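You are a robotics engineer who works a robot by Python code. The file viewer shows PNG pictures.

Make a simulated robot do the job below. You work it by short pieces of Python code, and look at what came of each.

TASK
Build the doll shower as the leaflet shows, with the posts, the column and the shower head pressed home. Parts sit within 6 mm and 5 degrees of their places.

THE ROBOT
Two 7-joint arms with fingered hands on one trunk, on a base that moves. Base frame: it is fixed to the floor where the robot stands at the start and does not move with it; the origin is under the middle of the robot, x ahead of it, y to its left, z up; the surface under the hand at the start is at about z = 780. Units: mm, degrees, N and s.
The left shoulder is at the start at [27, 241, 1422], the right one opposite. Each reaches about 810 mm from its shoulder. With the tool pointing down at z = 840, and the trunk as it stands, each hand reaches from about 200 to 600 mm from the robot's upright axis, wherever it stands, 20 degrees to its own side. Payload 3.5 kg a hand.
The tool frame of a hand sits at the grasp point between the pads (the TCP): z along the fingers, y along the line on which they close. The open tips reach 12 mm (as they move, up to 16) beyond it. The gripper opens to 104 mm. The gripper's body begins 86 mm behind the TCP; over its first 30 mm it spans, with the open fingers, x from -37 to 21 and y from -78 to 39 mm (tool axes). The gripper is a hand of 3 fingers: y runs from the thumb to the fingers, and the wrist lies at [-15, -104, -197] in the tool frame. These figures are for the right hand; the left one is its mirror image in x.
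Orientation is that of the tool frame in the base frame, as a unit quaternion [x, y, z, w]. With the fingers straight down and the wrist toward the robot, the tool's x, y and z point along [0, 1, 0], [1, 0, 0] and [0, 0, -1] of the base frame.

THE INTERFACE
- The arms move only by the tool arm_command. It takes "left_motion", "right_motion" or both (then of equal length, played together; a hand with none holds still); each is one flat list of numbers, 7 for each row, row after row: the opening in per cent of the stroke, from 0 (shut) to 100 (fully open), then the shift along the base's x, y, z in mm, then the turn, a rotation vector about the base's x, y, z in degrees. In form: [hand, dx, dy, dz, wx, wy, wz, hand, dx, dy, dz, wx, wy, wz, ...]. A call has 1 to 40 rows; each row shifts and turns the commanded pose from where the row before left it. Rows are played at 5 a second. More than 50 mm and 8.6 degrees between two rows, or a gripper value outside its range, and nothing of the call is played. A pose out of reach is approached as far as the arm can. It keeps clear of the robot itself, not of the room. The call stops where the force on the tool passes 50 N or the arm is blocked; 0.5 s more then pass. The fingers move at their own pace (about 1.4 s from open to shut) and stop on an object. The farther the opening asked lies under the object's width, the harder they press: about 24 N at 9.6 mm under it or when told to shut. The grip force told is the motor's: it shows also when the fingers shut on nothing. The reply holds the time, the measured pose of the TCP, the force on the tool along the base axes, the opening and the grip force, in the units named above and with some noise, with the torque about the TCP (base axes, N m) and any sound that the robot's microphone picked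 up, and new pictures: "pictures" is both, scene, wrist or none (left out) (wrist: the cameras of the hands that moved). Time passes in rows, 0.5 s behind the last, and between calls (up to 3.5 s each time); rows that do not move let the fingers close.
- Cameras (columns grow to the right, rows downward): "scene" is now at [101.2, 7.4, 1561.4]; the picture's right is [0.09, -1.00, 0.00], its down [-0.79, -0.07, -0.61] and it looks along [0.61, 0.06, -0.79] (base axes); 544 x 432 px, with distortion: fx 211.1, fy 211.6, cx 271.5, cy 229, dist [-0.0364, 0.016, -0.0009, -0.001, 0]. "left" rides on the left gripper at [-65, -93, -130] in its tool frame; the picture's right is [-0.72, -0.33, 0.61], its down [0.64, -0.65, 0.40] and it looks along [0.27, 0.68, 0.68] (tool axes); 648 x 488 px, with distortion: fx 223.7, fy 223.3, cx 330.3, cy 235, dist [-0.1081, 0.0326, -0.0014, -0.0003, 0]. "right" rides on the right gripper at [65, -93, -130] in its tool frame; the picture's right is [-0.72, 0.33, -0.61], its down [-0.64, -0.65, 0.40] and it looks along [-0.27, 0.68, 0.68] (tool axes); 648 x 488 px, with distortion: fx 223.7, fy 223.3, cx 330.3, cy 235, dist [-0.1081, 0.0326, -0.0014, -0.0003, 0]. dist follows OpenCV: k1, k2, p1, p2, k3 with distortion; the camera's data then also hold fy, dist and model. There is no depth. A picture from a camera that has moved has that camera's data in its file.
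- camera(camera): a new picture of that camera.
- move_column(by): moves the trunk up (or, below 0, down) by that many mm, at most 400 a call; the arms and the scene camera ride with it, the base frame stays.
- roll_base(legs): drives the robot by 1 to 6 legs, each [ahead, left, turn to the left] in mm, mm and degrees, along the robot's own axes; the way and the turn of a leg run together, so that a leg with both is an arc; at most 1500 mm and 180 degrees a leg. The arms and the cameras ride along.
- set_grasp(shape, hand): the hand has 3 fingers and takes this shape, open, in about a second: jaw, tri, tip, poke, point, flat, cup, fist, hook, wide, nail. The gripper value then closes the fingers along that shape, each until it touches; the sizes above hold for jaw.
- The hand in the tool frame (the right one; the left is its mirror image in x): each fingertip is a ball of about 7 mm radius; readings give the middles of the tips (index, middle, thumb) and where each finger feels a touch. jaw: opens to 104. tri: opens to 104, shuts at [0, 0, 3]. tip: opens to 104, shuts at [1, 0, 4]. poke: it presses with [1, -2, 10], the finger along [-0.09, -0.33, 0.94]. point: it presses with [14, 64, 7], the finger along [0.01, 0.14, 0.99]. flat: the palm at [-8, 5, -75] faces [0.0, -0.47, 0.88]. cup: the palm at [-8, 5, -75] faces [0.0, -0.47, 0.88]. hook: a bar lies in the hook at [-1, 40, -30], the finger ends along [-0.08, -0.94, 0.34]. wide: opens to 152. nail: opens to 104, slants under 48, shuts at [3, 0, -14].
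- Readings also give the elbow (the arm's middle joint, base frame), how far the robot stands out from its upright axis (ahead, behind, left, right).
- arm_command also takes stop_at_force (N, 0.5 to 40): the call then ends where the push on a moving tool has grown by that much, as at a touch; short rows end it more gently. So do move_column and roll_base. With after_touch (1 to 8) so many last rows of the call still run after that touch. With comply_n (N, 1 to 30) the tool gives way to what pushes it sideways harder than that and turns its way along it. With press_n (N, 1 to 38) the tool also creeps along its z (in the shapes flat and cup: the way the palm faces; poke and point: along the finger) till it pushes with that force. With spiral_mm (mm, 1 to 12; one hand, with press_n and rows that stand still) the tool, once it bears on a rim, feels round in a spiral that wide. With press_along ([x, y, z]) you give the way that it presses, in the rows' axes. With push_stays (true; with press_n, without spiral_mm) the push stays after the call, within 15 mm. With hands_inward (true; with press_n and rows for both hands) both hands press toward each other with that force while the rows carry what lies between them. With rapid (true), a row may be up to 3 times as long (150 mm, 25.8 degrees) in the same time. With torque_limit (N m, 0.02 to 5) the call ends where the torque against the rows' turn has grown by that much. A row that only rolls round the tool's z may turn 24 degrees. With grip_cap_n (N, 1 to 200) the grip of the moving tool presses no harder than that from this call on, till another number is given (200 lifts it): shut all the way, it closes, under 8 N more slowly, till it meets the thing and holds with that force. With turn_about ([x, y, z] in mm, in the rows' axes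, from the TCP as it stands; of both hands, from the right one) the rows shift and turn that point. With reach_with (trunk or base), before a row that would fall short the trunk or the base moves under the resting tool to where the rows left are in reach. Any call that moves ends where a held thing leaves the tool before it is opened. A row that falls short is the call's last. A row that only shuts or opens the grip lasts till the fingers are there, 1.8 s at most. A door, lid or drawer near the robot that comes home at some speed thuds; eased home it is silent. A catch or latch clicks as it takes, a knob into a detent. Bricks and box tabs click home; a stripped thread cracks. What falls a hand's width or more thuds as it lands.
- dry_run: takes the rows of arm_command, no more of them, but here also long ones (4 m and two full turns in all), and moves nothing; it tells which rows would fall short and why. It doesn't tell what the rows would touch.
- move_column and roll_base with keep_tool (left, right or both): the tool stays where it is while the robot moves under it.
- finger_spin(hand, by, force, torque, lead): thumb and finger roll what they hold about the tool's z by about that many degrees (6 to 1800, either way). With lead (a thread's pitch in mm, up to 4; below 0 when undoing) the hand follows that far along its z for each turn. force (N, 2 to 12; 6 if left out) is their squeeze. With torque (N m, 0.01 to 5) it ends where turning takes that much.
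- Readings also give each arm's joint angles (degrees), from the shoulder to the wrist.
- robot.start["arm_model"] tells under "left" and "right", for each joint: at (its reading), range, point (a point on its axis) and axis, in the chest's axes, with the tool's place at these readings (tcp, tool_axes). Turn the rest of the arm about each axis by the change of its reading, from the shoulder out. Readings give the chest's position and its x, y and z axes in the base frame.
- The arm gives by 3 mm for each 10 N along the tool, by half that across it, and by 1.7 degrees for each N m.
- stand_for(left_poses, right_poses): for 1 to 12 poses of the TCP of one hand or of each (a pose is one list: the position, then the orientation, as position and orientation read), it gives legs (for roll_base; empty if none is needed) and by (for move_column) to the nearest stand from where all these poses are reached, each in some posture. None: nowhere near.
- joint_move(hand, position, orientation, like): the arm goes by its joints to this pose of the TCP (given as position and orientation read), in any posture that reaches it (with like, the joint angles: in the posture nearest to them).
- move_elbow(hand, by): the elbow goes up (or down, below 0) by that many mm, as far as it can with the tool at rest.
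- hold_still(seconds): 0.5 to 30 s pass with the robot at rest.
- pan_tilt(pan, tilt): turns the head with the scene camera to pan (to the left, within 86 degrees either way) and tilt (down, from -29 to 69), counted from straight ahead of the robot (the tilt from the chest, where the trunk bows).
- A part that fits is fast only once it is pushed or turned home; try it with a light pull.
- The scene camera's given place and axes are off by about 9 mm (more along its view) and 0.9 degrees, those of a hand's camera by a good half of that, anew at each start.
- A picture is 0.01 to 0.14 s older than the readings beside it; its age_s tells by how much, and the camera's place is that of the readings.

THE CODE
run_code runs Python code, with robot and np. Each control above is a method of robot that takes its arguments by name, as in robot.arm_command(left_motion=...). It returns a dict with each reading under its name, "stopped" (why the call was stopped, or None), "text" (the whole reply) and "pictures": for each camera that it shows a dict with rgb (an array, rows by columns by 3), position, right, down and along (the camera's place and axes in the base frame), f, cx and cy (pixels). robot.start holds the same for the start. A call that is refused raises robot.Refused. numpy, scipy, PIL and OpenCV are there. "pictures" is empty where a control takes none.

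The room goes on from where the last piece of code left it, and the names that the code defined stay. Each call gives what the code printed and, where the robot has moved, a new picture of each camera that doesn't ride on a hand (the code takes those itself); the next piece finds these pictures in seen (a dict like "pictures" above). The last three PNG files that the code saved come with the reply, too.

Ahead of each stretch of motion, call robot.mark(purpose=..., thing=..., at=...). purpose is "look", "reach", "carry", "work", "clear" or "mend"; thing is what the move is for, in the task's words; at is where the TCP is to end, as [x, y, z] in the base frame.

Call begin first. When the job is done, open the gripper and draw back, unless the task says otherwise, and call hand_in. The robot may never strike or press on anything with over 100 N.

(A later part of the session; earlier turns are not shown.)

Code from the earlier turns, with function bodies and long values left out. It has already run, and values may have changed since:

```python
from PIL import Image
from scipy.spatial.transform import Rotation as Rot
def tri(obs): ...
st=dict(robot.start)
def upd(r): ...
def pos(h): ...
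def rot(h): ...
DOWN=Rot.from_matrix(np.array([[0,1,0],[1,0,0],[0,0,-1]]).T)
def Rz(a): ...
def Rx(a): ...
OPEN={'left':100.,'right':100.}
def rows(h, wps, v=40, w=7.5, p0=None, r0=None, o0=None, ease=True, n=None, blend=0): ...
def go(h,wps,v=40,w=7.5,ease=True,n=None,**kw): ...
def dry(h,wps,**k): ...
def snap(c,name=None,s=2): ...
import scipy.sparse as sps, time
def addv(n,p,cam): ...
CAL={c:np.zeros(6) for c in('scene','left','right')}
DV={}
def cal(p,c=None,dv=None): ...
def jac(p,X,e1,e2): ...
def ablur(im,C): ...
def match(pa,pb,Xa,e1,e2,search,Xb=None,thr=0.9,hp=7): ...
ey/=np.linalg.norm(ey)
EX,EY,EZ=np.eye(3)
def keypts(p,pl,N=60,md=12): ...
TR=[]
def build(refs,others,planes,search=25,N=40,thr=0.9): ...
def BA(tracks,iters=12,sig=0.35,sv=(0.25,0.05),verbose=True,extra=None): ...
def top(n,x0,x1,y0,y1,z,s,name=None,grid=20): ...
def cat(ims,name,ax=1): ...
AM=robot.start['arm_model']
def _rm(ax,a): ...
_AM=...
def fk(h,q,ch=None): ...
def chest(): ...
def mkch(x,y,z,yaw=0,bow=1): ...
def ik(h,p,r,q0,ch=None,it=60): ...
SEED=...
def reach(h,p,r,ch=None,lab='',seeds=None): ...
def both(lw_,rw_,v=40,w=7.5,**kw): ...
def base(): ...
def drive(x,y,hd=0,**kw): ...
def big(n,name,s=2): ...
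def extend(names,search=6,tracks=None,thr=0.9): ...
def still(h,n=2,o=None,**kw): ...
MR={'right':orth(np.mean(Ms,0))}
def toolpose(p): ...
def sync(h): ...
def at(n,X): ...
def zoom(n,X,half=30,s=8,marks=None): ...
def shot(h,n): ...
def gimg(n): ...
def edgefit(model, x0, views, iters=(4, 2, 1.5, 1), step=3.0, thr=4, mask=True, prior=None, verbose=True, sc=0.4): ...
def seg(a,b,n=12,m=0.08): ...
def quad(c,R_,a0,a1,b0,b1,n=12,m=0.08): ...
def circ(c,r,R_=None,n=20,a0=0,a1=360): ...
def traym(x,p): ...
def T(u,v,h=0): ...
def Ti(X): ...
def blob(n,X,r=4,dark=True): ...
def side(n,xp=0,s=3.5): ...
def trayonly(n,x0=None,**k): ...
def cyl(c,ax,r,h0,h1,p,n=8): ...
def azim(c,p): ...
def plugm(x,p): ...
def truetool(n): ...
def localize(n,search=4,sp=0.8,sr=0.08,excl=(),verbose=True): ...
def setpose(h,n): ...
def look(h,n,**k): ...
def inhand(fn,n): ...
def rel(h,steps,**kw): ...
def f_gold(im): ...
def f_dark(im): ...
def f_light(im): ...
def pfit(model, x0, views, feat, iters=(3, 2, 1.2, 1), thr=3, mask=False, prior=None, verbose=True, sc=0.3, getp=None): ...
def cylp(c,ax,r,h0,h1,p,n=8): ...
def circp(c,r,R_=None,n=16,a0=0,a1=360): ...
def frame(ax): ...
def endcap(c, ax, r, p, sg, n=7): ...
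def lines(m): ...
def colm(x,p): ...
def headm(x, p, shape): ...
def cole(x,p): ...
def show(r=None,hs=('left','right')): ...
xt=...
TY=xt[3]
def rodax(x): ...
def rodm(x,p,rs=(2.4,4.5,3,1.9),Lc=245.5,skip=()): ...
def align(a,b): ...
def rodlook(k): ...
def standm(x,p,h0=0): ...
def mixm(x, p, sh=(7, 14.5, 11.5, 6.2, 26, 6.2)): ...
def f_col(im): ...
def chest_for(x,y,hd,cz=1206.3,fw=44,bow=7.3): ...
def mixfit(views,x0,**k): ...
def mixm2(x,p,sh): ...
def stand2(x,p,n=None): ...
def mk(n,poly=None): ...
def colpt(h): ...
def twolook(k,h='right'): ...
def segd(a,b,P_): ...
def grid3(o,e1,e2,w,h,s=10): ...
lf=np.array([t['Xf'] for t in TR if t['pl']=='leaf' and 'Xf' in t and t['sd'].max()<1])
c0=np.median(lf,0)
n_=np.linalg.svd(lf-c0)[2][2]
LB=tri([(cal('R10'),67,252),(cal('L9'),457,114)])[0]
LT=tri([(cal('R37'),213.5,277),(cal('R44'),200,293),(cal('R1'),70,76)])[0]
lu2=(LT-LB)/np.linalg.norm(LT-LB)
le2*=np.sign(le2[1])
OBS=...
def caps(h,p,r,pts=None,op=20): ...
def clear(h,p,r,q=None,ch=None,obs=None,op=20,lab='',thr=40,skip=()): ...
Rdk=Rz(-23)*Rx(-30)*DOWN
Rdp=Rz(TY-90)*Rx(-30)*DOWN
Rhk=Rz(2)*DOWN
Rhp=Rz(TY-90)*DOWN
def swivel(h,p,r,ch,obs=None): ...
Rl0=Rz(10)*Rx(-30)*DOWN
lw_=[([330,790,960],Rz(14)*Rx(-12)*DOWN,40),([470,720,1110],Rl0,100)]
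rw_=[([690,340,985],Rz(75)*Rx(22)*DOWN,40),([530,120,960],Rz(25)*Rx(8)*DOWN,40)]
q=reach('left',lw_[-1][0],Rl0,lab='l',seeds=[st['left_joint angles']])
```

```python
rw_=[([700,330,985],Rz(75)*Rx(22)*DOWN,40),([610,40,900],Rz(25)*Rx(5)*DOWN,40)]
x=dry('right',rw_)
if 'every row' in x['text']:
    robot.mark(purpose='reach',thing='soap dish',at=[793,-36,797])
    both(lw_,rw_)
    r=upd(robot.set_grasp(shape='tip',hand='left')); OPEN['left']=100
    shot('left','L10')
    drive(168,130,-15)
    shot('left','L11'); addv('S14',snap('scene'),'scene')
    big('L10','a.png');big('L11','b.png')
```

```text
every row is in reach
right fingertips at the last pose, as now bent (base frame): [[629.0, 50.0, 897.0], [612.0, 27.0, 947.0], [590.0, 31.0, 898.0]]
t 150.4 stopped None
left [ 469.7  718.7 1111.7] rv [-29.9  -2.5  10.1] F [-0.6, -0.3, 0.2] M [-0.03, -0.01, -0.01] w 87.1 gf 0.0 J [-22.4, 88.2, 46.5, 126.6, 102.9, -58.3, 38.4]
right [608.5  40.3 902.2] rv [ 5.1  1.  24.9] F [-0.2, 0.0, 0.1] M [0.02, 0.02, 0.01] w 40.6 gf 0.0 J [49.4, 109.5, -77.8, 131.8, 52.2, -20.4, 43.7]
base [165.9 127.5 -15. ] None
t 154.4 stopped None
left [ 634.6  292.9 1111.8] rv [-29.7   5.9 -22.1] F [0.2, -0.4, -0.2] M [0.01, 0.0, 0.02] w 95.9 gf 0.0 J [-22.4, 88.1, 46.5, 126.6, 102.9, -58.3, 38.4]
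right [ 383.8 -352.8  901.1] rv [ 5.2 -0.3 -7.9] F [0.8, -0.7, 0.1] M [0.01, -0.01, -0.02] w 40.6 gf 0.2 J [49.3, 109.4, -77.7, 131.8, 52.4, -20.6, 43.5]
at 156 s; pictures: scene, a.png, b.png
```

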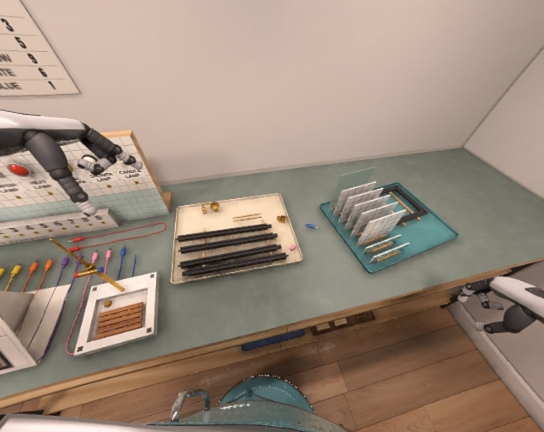

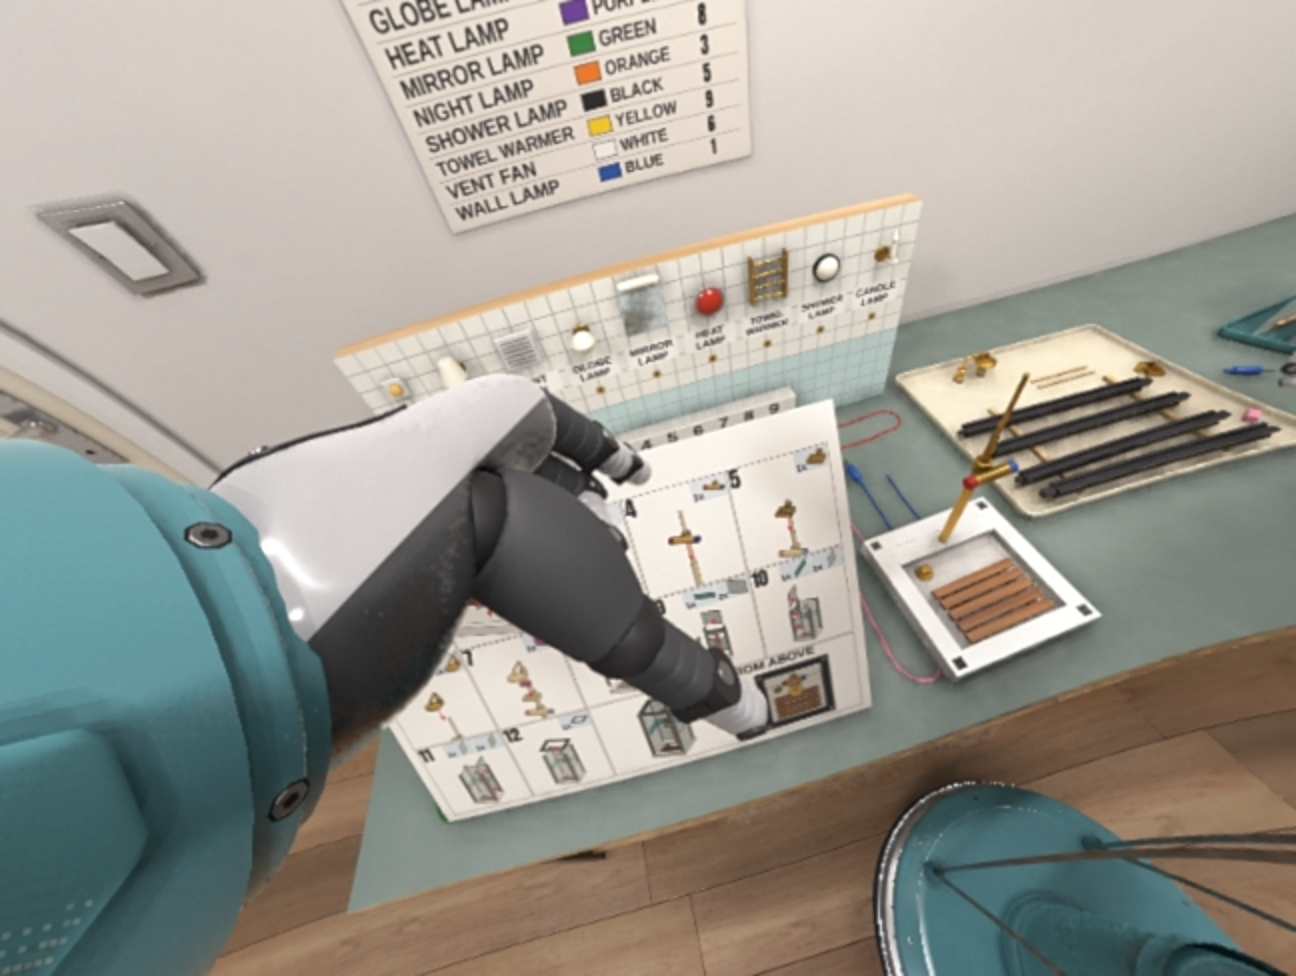

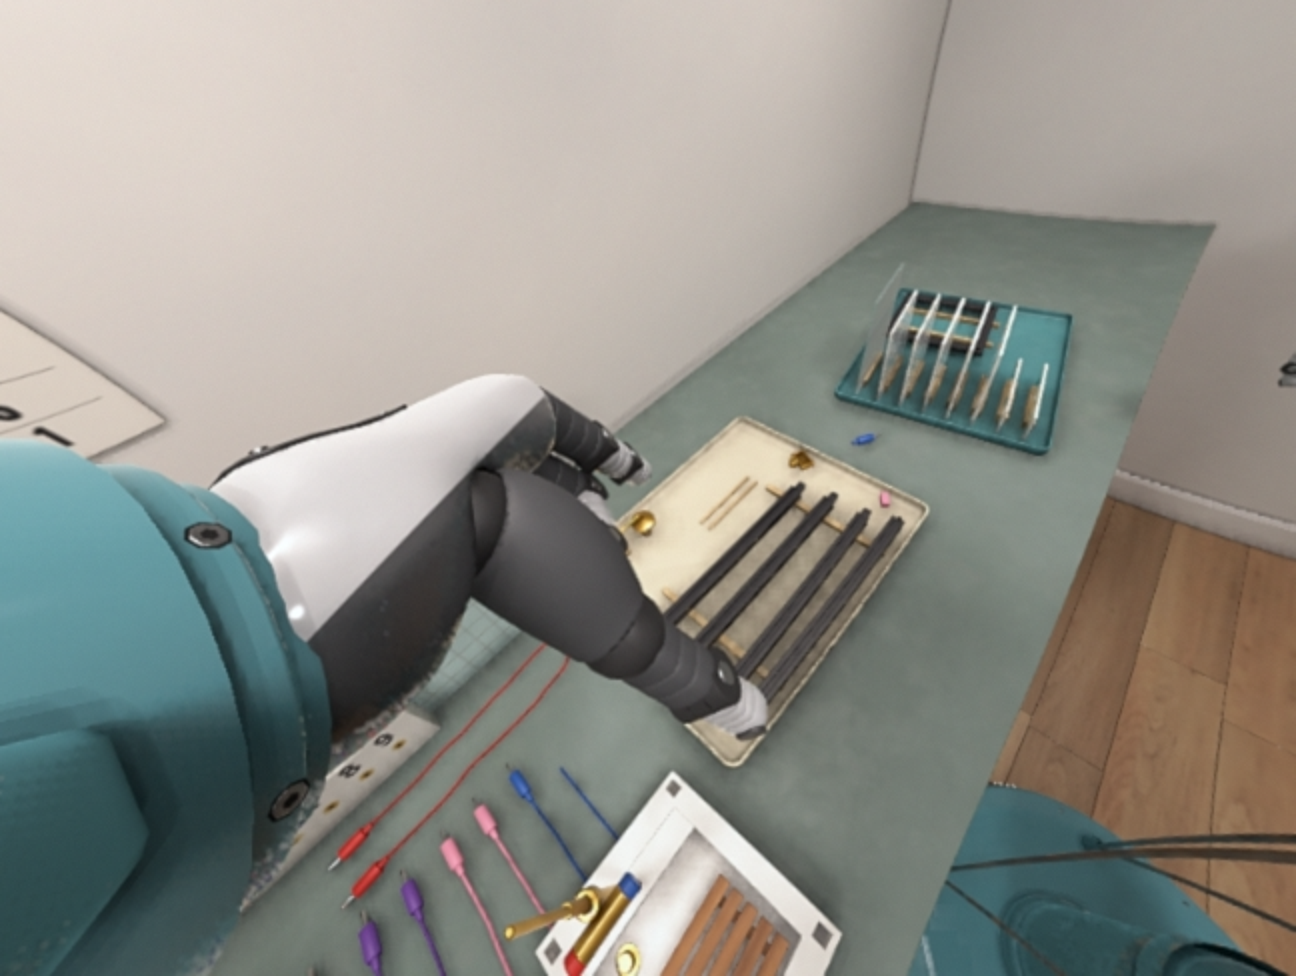

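```python
extend(['L10','L11','S14','R50','R55','R45','R44','S150'],search=4)
BA(TR,verbose=False,sv=(0.8,0.06))
for n in ['L10','L11','R50','R55','R45','R44']: print(n,np.round(DV.get(n,0),2),sum(n in t['obs'] for t in TR))
for h in('right','left'): print(h,MR[h]@CAL[h][:3])
xt=edgefit(lambda x,p:traym(np.r_[x,50,2.7],p)[:-1],xt[:7],['R10','R11','R19','R25','L10','L11','R50','R55'],iters=(2,1.5,1)); TC=xt[:3].copy();TY=xt[3]
def ikmin(h,p,r,q0,ch=None,it=12):
    q=np.array(q0,float);rg=_AM[h]['rg'];Rt=r.as_matrix()
    for k in range(it):
        P_,R_,pts,axs=fk(h,q,ch); e=np.r_[p-P_,200*Rot.from_matrix(Rt@R_.T).as_rotvec()]
        J=np.r_[np.cross(axs,P_-pts).T,200*axs.T]; q=np.clip(q+np.degrees(J.T@np.linalg.solve(J@J.T+np.eye(6)*100,e)),rg[:,0],rg[:,1])
    return q,np.linalg.norm(e)
def simpath(h,wps,op=30,obs=None,skip=(),p0=None,r0=None,q0=None,ch=None):
    m=np.array(rows(h,wps,v=20,w=5,p0=p0,r0=r0)).reshape(-1,7); p=pos(h) if p0 is None else np.array(p0,float);r=rot(h) if r0 is None else r0;q=np.array(st[h+'_joint angles'] if q0 is None else q0); best={};emax=0
    for i,row in enumerate(m):
        p=p+row[1:4];r=Rot.from_rotvec(np.radians(row[4:]))*r;q,e=ikmin(h,p,r,q,ch);emax=max(emax,e); pts=fk(h,q,ch)[2]
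        for k,(a,b_,rr) in caps(h,p,r,pts,op).items():
            if k in skip: continue
            for on,O in (obs or OBS).items():
                d=segd(a,b_,O).min()-rr
                if d<best.get(on,(1e9,))[0]: best[on]=(round(d),k,round(i/len(m),2))
    print('  path',{k:v for k,v in best.items() if v[0]<80},'err',round(emax),'q',np.round(q),'elbow',np.round(pts[3])); return q
sync('left')
gd=np.array([793.5,-35,796.])
wp=[([700,90,1040],Rdk,70),(gd-Rdk.apply(EZ)*70,Rdk,42)]
simpath('left',wp); dry('left',wp+[(gd,Rdk)])
```

```text
added 1251
scene [ 1.38 -2.81  8.21  0.78  1.08 -0.54] sd [0.39 0.44 0.42 0.03 0.03 0.03]
left [-3.08 -3.2  -6.95 -0.16  0.13  0.21] sd [0.36 0.42 0.36 0.03 0.03 0.03]
right [ 0.54 -2.51  2.86 -0.11 -0.31  0.46] sd [0.27 0.27 0.3  0.02 0.02 0.02]
L10 [-0.3  0.1 -0.5  0.1 -0.  -0.1] 282
L11 [ 1.2 -0.2 -0.3 -0.   0.1 -0. ] 43
R50 [ 0.2 -0.7 -0.2 -0.1 -0.   0. ] 80
R55 [ 0.9 -0.8  0.6  0.   0.   0. ] 74
R45 [-0.8 -0.3  0.2  0.1  0.   0. ] 85
R44 [ 0.4 -0.7  0.1 -0.   0.  -0.1] 163
right [0.5 3.8 0.6]
left [-1.7 -1.7 -7.9]
fit [553.25 423.7  802.57   6.17  82.3   72.25   5.23] sd [0.03 0.03 0.06 0.02 0.03 0.03 0.03] n 766 med 0.13
  path {} err 234 q [-66. 147.  46.  73.  64.  -4.  93.] elbow [ 581.  419. 1258.]
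every row is in reach
left fingertips at the last pose, as now bent (base frame): [[844.0, -58.0, 795.0], [803.0, -4.0, 833.0], [738.0, -12.0, 795.0]]
at 159 s; pictures: scene
```

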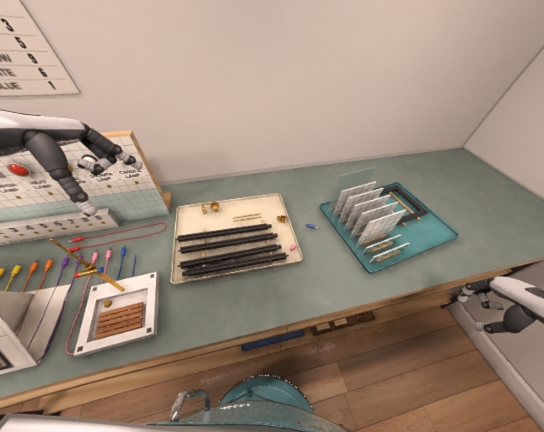

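```python
import inspect
print(pos('left'),rot('left').as_matrix())
print(gd, Rdk.as_matrix())
```

```text
[ 635.   293.4 1110.3] [[ 0.3  0.9 -0.2]
 [ 0.8 -0.4 -0.5]
 [-0.5 -0.  -0.9]]
[793.5 -35.  796. ] [[ 0.3  0.9 -0.2]
 [ 0.8 -0.4 -0.5]
 [-0.5  0.  -0.9]]
at 159 s; pictures: none, as the robot has not moved
```

```python
shot('left','L12'); addv('S15',snap('scene'),'scene')
big('L12','a.png',2); big('S15','b.png',2)
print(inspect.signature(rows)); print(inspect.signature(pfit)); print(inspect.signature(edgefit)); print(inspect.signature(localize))
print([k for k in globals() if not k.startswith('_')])
```

```text
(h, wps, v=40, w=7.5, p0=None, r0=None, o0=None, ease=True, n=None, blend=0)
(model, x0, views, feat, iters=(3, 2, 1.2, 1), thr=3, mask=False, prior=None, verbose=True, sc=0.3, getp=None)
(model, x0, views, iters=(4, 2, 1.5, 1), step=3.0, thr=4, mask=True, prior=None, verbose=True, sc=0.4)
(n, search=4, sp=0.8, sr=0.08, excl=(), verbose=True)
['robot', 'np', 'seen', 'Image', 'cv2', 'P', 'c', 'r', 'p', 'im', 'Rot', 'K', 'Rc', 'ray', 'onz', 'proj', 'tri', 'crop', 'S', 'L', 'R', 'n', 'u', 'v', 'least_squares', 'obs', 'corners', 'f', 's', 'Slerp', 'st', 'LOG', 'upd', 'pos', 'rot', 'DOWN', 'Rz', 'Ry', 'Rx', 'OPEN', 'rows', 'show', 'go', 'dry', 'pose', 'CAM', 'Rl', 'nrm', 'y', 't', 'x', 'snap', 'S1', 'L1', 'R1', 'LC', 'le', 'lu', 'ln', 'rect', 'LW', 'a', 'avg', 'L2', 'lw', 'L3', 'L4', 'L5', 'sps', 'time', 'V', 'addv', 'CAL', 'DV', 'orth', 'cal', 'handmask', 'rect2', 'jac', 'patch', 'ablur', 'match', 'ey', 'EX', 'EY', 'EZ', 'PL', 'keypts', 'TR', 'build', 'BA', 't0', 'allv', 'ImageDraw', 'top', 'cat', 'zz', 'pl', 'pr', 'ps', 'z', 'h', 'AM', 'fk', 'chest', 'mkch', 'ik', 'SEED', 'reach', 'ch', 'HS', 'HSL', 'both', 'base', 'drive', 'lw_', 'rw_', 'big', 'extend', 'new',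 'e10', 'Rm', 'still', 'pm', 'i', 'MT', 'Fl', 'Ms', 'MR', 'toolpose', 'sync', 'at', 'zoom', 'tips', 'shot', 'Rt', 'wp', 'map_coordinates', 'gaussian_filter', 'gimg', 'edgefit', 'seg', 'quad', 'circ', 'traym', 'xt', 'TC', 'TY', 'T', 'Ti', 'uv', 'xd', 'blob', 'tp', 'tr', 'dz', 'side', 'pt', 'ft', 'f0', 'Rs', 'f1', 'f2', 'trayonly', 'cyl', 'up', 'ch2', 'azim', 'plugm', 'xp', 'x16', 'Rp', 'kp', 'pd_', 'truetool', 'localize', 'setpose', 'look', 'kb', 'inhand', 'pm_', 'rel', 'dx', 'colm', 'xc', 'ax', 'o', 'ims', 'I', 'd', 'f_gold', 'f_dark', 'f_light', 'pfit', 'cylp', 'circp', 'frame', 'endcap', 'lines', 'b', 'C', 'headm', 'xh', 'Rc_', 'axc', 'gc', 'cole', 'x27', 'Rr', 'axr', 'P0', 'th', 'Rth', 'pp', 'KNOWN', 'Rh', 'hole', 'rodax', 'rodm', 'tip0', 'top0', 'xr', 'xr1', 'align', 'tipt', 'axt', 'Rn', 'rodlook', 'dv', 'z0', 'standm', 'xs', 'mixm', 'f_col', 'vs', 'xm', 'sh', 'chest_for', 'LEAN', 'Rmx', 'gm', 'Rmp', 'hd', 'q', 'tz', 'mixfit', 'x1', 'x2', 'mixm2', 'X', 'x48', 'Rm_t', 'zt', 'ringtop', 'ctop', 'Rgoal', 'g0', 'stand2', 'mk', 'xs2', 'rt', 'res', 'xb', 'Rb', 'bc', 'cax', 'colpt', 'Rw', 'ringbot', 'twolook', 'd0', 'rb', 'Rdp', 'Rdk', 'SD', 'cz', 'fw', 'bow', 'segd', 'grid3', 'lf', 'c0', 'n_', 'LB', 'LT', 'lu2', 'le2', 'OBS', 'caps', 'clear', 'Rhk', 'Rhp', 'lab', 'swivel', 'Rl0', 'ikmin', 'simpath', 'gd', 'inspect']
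at 161 s; pictures: a.png, b.png
```

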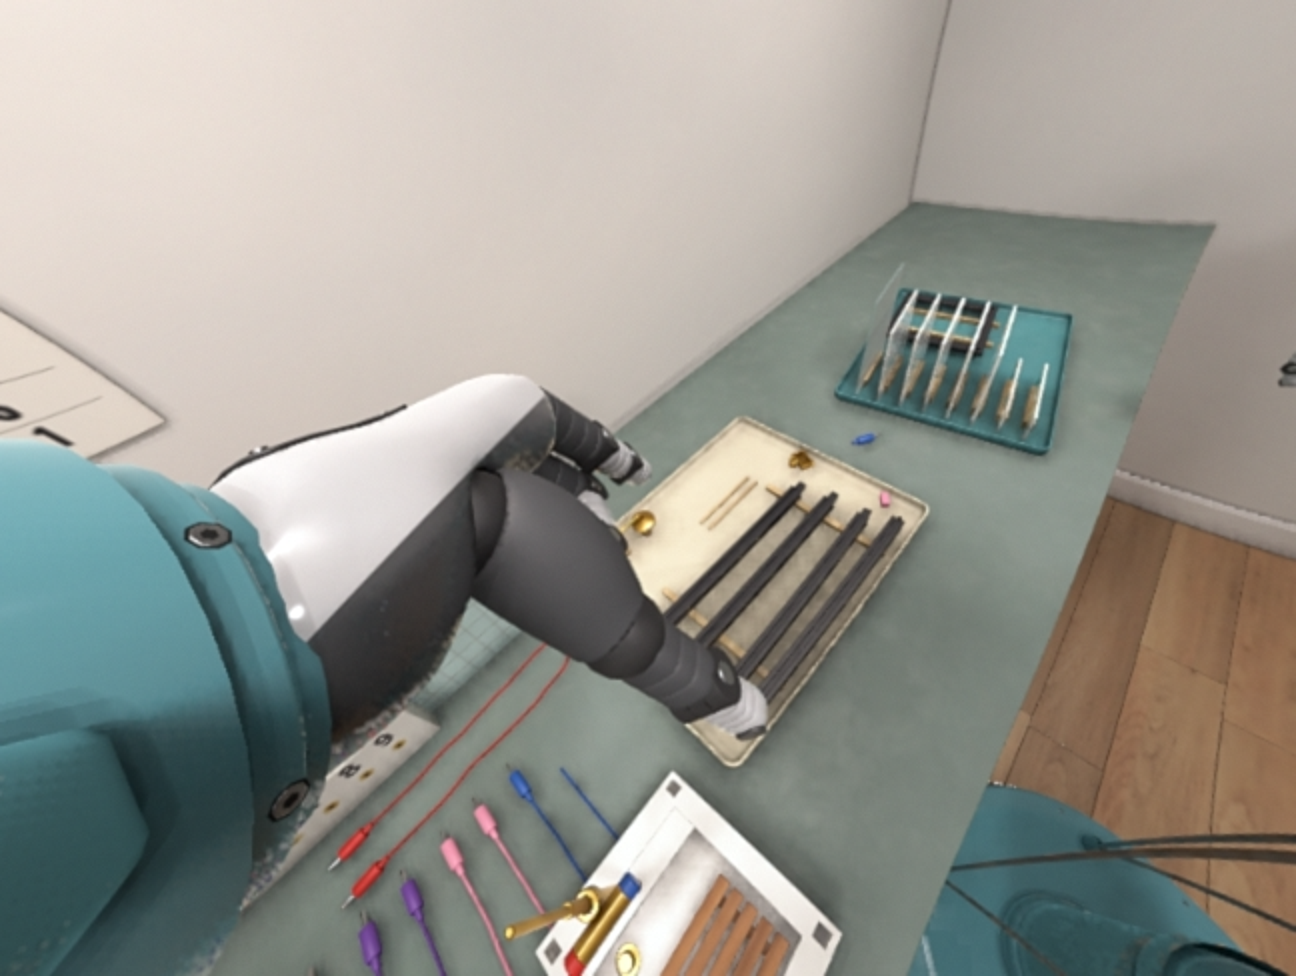

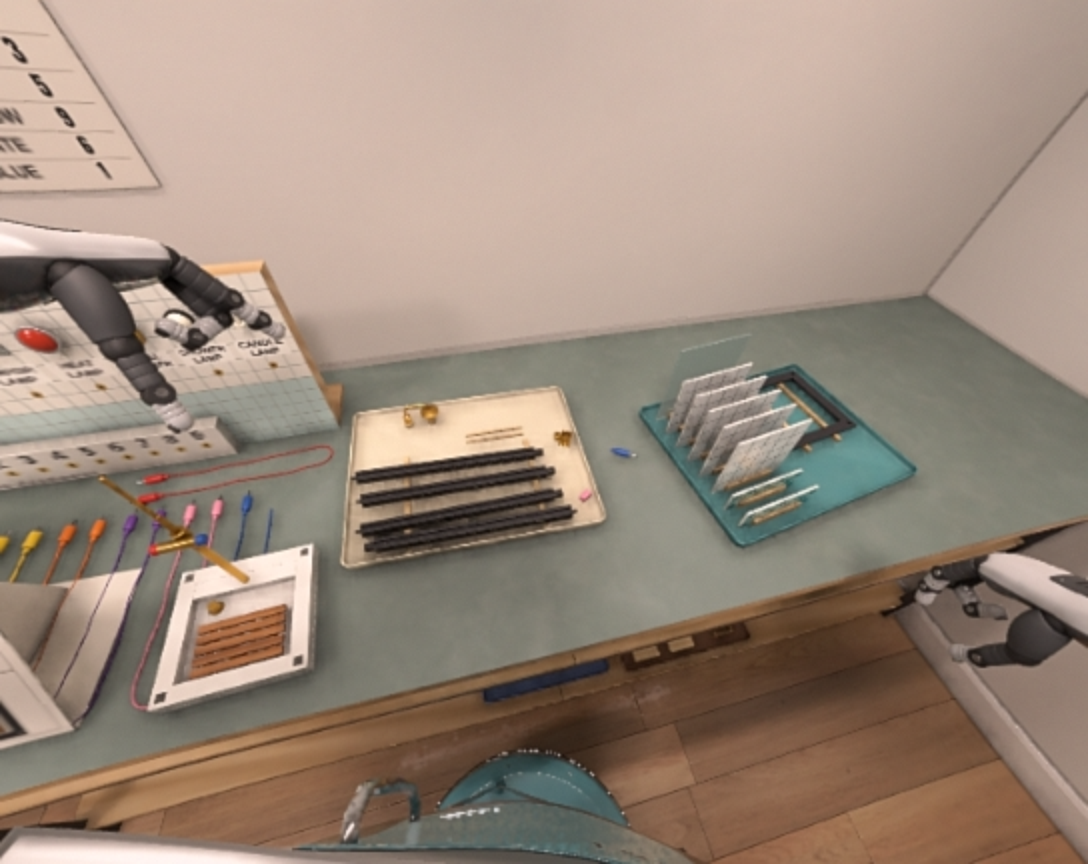

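```python
sync('left')
robot.mark(purpose='reach',thing='soap dish',at=[float(a) for a in gd])
wp=[([700,90,1040],Rdk,70),(gd-Rdk.apply(EZ)*70,Rdk,42)]
go('left',wp,grip_cap_n=8)
shot('left','L13'); addv('S16',snap('scene'),'scene')
big('L13','a.png',2); big('S16','b.png',2)
Image.fromarray(zoom('L13',[793,-36,790],half=50,s=9,marks=[[792,-39,791],[798,-27,795]])).save('c.png')
```

```text
t 166.5 stopped None
left [742.4  51.2 965.1] rv [-29.8   5.9 -22.4] F [0.2, 1.2, 0.1] M [0.0, -0.01, 0.02] w 63.0 gf 0.0 J [-65.4, 146.9, 51.3, 96.4, 68.6, -17.4, 86.1]
  !! left hand out of reach, approached as far as the arm can: row 9 (row 9: joint 1, 2 at its end (1 is at the shoulder); short by 3.0 mm and 0.0 degrees)
at 166 s; pictures: scene, a.png, b.png, c.png
```

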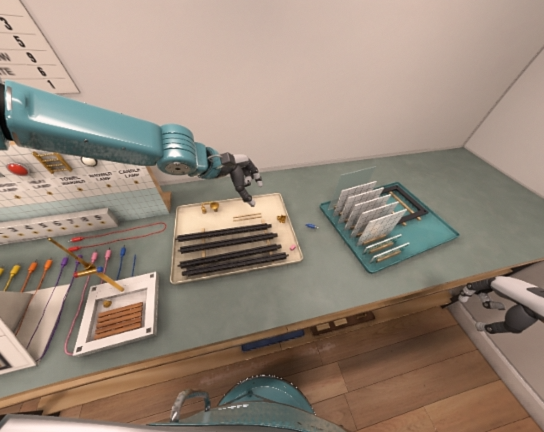

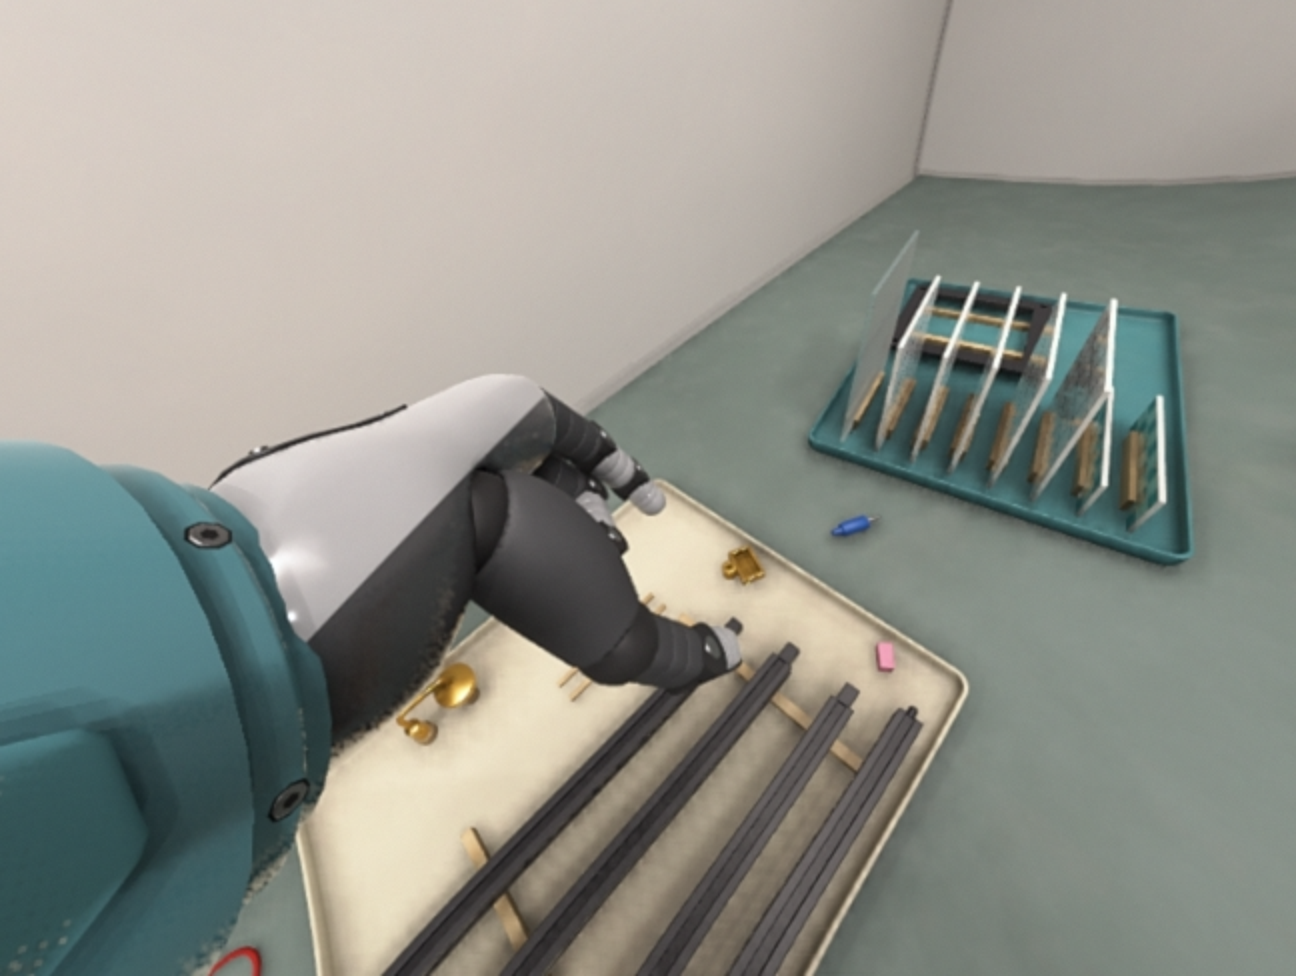

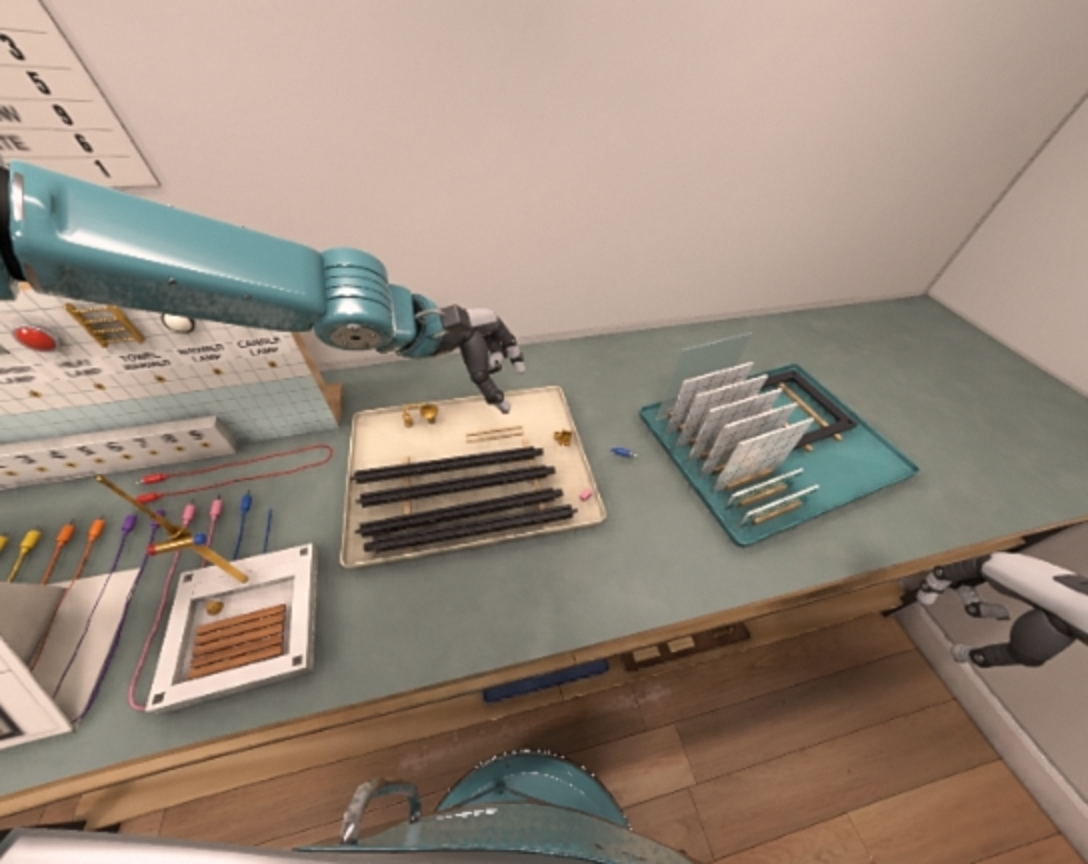

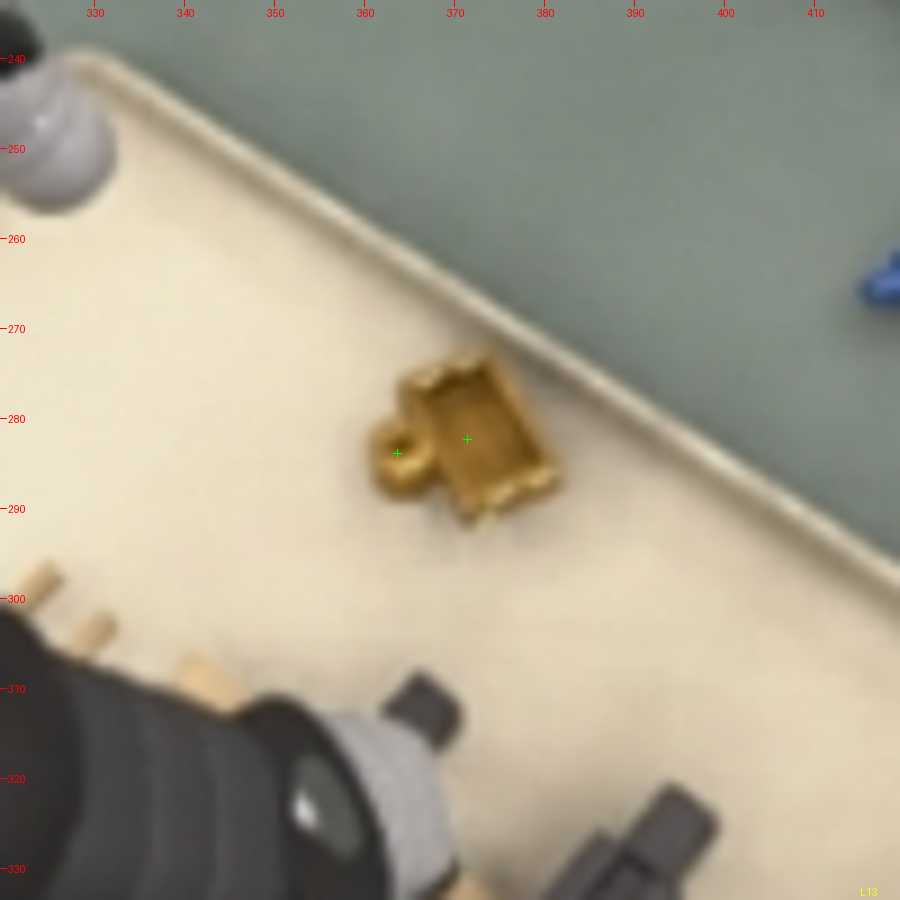

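```python
print(st['text'])
print([ (j['range']) for j in AM['left']['joints']] if 'joints' in AM['left'] else AM['left'])
x=dry('left',[(gd-Rdk.apply(EZ)*70,Rdk),(gd,Rdk)])
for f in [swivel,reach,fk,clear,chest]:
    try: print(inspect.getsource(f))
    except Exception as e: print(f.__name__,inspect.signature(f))
```

```text
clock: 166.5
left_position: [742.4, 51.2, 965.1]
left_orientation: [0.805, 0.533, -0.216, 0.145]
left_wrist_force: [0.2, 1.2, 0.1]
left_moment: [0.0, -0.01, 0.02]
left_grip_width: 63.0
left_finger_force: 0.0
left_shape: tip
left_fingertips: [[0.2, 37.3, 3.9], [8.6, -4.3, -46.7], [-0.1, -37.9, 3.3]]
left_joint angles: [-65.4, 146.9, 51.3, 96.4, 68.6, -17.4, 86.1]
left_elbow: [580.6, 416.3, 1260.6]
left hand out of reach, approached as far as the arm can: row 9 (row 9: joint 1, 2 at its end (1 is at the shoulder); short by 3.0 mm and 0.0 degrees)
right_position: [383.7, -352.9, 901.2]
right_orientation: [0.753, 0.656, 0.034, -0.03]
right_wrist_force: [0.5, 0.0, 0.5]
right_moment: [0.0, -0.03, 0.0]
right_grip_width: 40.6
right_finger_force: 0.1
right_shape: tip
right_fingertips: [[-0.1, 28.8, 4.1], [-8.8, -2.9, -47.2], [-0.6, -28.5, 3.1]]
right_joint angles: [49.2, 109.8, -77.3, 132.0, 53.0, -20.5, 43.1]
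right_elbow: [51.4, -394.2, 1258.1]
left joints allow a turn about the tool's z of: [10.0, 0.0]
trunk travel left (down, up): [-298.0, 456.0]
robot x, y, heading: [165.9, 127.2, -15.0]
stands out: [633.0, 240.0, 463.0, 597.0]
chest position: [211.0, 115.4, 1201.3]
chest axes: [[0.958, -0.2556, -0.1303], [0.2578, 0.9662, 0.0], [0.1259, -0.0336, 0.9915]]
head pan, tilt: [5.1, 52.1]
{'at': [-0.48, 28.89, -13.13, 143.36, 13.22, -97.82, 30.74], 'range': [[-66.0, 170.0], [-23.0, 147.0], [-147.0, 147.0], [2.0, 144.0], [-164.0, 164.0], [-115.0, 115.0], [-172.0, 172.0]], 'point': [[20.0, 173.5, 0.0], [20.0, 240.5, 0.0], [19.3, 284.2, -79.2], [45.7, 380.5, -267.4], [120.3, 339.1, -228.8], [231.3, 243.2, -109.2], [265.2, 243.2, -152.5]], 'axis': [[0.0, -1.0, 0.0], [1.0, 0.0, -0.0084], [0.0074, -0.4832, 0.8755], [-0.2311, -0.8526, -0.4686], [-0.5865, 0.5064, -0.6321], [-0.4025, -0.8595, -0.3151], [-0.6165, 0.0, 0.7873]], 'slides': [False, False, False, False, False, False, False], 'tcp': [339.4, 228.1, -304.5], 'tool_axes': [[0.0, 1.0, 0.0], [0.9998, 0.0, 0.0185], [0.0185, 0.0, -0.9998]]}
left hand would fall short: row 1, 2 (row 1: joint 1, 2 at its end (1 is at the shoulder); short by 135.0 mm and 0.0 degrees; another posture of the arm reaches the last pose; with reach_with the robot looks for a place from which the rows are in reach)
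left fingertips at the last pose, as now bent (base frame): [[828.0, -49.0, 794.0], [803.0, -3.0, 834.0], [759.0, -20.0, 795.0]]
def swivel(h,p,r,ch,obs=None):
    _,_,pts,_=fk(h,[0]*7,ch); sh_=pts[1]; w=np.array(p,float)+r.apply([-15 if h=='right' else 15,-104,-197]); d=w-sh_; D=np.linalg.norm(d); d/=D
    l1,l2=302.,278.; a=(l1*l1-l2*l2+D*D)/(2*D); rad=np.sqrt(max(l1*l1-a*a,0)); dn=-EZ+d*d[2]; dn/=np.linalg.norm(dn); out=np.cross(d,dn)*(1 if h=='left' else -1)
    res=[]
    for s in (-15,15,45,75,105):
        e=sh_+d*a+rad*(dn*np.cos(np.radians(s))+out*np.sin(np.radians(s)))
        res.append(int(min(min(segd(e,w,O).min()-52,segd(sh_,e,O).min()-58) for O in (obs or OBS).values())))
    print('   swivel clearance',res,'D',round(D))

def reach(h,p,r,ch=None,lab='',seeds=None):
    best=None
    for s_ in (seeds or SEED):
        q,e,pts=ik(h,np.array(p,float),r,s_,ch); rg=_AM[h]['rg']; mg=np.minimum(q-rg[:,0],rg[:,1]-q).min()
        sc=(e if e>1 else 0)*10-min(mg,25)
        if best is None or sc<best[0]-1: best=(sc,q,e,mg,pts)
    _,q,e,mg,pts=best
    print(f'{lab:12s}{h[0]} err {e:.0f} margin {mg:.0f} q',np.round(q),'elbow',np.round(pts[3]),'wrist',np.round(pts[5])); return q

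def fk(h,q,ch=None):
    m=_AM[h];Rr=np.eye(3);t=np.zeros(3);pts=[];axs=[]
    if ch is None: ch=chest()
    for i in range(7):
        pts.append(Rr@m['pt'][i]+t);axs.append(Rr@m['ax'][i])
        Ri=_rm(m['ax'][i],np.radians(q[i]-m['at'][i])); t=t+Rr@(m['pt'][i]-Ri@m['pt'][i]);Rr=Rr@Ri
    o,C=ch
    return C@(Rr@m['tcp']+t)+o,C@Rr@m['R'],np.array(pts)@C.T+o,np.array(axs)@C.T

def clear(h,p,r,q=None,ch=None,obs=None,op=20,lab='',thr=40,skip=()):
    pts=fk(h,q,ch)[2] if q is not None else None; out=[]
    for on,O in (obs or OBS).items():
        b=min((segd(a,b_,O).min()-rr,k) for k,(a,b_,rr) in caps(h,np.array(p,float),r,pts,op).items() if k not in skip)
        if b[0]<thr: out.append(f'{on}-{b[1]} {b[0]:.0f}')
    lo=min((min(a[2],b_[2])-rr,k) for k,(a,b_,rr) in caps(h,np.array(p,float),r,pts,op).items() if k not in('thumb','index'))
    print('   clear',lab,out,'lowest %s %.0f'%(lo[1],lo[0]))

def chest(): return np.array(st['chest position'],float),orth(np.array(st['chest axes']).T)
at 166 s; pictures: scene
```

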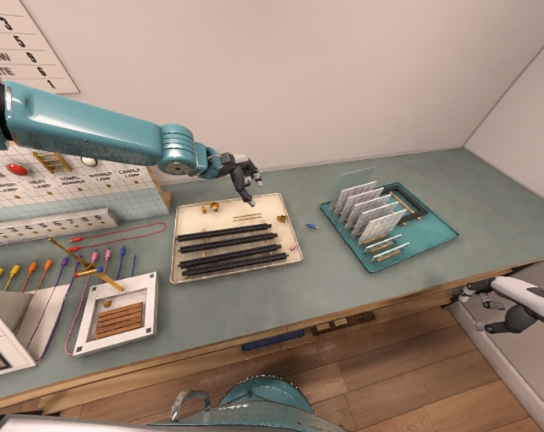

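```python
print(SEED)
q0=np.array(st['left_joint angles'])
pre=gd-Rdk.apply(EZ)*70
def jpath(h,q0,q1,n=12,verbose=True):
    p0=fk(h,q0)[0];p1=fk(h,q1)[0];out=[]
    for t in np.linspace(0,1,n+1):
        q=q0+(q1-q0)*t; p,Rm_,pts,_=fk(h,q); r=Rot.from_matrix(Rm_)
        cl={on:min((segd(a,b_,O).min()-rr) for k,(a,b_,rr) in caps(h,p,r,pts,60).items()) for on,O in OBS.items()}
        dev=segd(p0,p1+1e-3,p[None]).min()
        out.append((dev,p[2],min(cl.values())))
        if verbose: print(round(t,2),np.round(p),'dev',round(dev),'elb',np.round(pts[3]),{k:int(v) for k,v in cl.items()})
    o=np.array(out); return o[:,0].max(),o[:,1].min(),o[:,2].min()
for seed in ([60,40,-60,80,30,-20,60],[90,40,-100,80,60,-20,80],[40,30,-20,70,0,-20,40]):
    q1,e,pts=ik('left',pre,Rdk,np.array(seed,float),None); print(np.round(q1),e,np.round(pts[3]))
    print(jpath('left',q0,q1,verbose=(seed[0]==60)))
```

```text
[[20, 30, -30, 90, 10, -70, 40], [40, 60, -20, 80, -40, -50, 60], [20, 20, 10, 80, -80, -20, 100], [30, 20, -20, 80, 70, -40, -20], [30, 20, -20, 80, 20, 40, 20]]
[ 69.  18. -72.  58.  69. -37.  36.] 3.562499582758982e-13 [ 565.  341. 1068.]
0.0 [743.  53. 964.] dev 0 elb [ 579.  417. 1260.] {'leaflet': 219, 'column': 153, 'board': 207}
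0.08 [ 839.  191. 1007.] dev 174 elb [ 549.  476. 1289.] {'leaflet': 214, 'column': 151, 'board': 94}
0.17 [ 886.  338. 1046.] dev 329 elb [ 508.  530. 1299.] {'leaflet': 185, 'column': 157, 'board': 9}
0.25 [ 888.  471. 1059.] dev 453 elb [ 464.  576. 1287.] {'leaflet': 147, 'column': 169, 'board': 17}
0.33 [ 865.  573. 1036.] dev 539 elb [ 427.  608. 1255.] {'leaflet': 105, 'column': 179, 'board': -4}
0.42 [834. 627. 980.] dev 581 elb [ 401.  625. 1207.] {'leaflet': 52, 'column': 166, 'board': -2}
0.5 [812. 626. 906.] dev 581 elb [ 392.  625. 1152.] {'leaflet': -11, 'column': 147, 'board': 17}
0.58 [806. 573. 835.] dev 540 elb [ 401.  607. 1099.] {'leaflet': -47, 'column': 124, 'board': 22}
0.67 [813. 478. 783.] dev 468 elb [ 426.  573. 1055.] {'leaflet': -24, 'column': 70, 'board': 15}
0.75 [824. 357. 762.] dev 367 elb [ 462.  526. 1027.] {'leaflet': 35, 'column': 2, 'board': 5}
0.83 [830. 227. 773.] dev 245 elb [ 502.  469. 1020.] {'leaflet': 85, 'column': -41, 'board': 35}
0.92 [824. 103. 808.] dev 118 elb [ 539.  406. 1035.] {'leaflet': 131, 'column': 6, 'board': 114}
1.0 [807.  -3. 857.] dev 0 elb [ 565.  341. 1068.] {'leaflet': 192, 'column': 46, 'board': 189}
(np.float64(581.4846328326605), np.float64(762.0815150914109), np.float64(-47.493678177550734))
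[ 74.  19. -82.  58.  75. -32.  39.] 2.9650610987259275e-13 [ 573.  344. 1086.]
(np.float64(577.86549121755), np.float64(761.6003230567603), np.float64(-47.605868207586084))
[ 60.  13. -50.  58.  56. -46.  28.] 3.036687647020559e-13 [ 545.  326. 1033.]
(np.float64(599.3545514778647), np.float64(759.0693717904537), np.float64(-49.195128457952706))
at 166 s; pictures: none, as the robot has not moved
```

```python
from scipy.optimize import minimize
ch_=chest()
OBSs={k:O[::max(1,len(O)//150)] for k,O in OBS.items()}
def jeval(q0,q1,n=8,h='left'):
    Ps=[];Rs_=[];cl=[]
    for t in np.linspace(0,1,n+1):
        p,Rm_,pts,_=fk(h,q0+(q1-q0)*t,ch_); Ps.append(p);Rs_.append(Rm_)
        O=np.vstack(list(OBSs.values()))
        cl.append(min(segd(a,b_,O).min()-rr for k,(a,b_,rr) in caps(h,p,Rot.from_matrix(Rm_),pts,60).items() if k in('thumb','index','fore','flange','cam')))
    Ps=np.array(Ps); L_=np.linalg.norm(np.diff(Ps,axis=0),axis=1).sum()
    ang=sum(np.degrees(Rot.from_matrix(a@b.T).magnitude()) for a,b in zip(Rs_[1:],Rs_[:-1]))
    dev=segd(Ps[0],Ps[-1]+1e-3,Ps).max()
    return dict(L=L_,ang=ang,dev=dev,sink=min(Ps[0,2],Ps[-1,2])-Ps[:,2].min(),cl=min(cl),p=Ps[-1],r=Rot.from_matrix(Rs_[-1]),zmin=Ps[:,2].min())
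def cost(q1):
    e=jeval(q0,q1)
    c=e['L']+3*e['ang']+np.linalg.norm(e['p']-pre)+3*np.degrees((e['r']*Rdk.inv()).magnitude())
    c+=10*max(0,e['dev']-130)+10*max(0,e['sink']-20)+10*max(0,80-e['cl'])
    return c
rg=_AM['left']['rg']
bd=[(35,120),(20,82)]+[(rg[i,0]+12,rg[i,1]-12) for i in range(2,7)]
t0=time.time()
for s0 in ([50,80,-40,130,100,-50,50],[70,75,-60,130,90,-40,60]):
    o=minimize(cost,s0,bounds=bd,method='Powell',options=dict(maxfev=900,xtol=0.5,ftol=1e-3))
    e=jeval(q0,o.x); print(np.round(o.x),round(o.fun),{k:(np.round(v) if k!='r' else np.round(np.degrees((v*Rdk.inv()).as_rotvec()))) for k,v in e.items()},time.time()-t0)
```

```text
[ 47.  82. -15. 119.  96. -60.  36.] 1208 {'L': np.float64(543.0), 'ang': np.float64(66.0), 'dev': np.float64(130.0), 'sink': np.float64(0.0), 'cl': np.float64(82.0), 'p': array([ 693.,  297., 1152.]), 'r': array([ -2., -10.,   3.]), 'zmin': np.float64(964.0)} 10.363444089889526
[ 58.  81. -41. 105.  89. -31.  28.] 1339 {'L': np.float64(615.0), 'ang': np.float64(69.0), 'dev': np.float64(130.0), 'sink': np.float64(0.0), 'cl': np.float64(82.0), 'p': array([ 809.,  333., 1125.]), 'r': array([ -9., -25.,  12.]), 'zmin': np.float64(964.0)} 20.75486969947815
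at 166 s; pictures: none, as the robot has not moved
```

```python
q1=np.array([50,80,-20,119,96,-57,37.])
print(jpath('left',q0,q1))
p1,Rm1,_,_=fk('left',q1); r1=Rot.from_matrix(Rm1)
print(p1,np.degrees((r1*Rdk.inv()).as_rotvec()))
print(fk('left',q0)[0],pos('left'))
```

```text
0.0 [743.  53. 964.] dev 0 elb [ 579.  417. 1260.] {'leaflet': 219, 'column': 153, 'board': 207}
0.08 [ 785.  119. 1002.] dev 55 elb [ 560.  450. 1292.] {'leaflet': 231, 'column': 167, 'board': 168}
0.17 [ 811.  185. 1040.] dev 95 elb [ 534.  482. 1316.] {'leaflet': 239, 'column': 179, 'board': 122}
0.25 [ 823.  248. 1075.] dev 121 elb [ 504.  514. 1331.] {'leaflet': 239, 'column': 190, 'board': 88}
0.33 [ 823.  302. 1102.] dev 135 elb [ 474.  543. 1335.] {'leaflet': 235, 'column': 200, 'board': 62}
0.42 [ 813.  346. 1120.] dev 140 elb [ 445.  569. 1329.] {'leaflet': 229, 'column': 203, 'board': 59}
0.5 [ 799.  376. 1130.] dev 144 elb [ 421.  592. 1314.] {'leaflet': 221, 'column': 184, 'board': 75}
0.58 [ 783.  391. 1132.] dev 144 elb [ 402.  609. 1293.] {'leaflet': 212, 'column': 168, 'board': 87}
0.67 [ 766.  391. 1131.] dev 135 elb [ 391.  621. 1267.] {'leaflet': 201, 'column': 155, 'board': 99}
0.75 [ 750.  377. 1130.] dev 115 elb [ 388.  627. 1239.] {'leaflet': 190, 'column': 146, 'board': 113}
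0.83 [ 734.  351. 1132.] dev 85 elb [ 394.  628. 1212.] {'leaflet': 179, 'column': 146, 'board': 130}
0.92 [ 716.  317. 1138.] dev 46 elb [ 408.  622. 1188.] {'leaflet': 169, 'column': 157, 'board': 156}
1.0 [ 694.  278. 1148.] dev 0 elb [ 428.  612. 1171.] {'leaflet': 157, 'column': 177, 'board': 188}
(np.float64(144.453040509926), np.float64(964.0670905531924), np.float64(59.88364970300319))
[ 694.4  277.8 1148.2] [-5.9 -9.5  1.7]
[742.9  52.6 964.1] [742.7  50.9 964.2]
at 166 s; pictures: none, as the robot has not moved
```

```python
q1=np.array([48,81,-15,120,96,-60,36.])
print(jpath('left',q0,q1,verbose=False))
p1,Rm1,_,_=fk('left',q1); r1=Rot.from_matrix(Rm1)
robot.mark(purpose='mend',thing='left arm posture (shoulder at its limit)',at=[float(a) for a in p1])
try:
    r=upd(robot.joint_move(hand='left',position=[float(a) for a in p1],orientation=[float(a) for a in r1.as_quat()],like=[float(a) for a in q1]))
    show(hs=['left']); print(st['left_elbow'])
    x=dry('left',[([735,100,1020],Rdk),(pre,Rdk),(gd,Rdk)])
except robot.Refused as e: print('refused',e)
```

```text
(np.float64(136.45743345682214), np.float64(964.0670905531924), np.float64(65.9351020401505))
t 170.5 stopped None
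left [ 689.2  289.1 1159.3] rv [-30.4  -6.3 -24.4] F [0.0, 0.0, 0.5] M [0.03, -0.02, -0.01] w 62.9 gf 0.1 J [45.1, 80.9, -13.1, 120.4, 95.2, -59.4, 36.0]
[421.8, 615.4, 1176.8]
every row is in reach
left fingertips at the last pose, as now bent (base frame): [[826.0, -51.0, 791.0], [801.0, -5.0, 831.0], [757.0, -22.0, 793.0]]
at 170 s; pictures: scene
```

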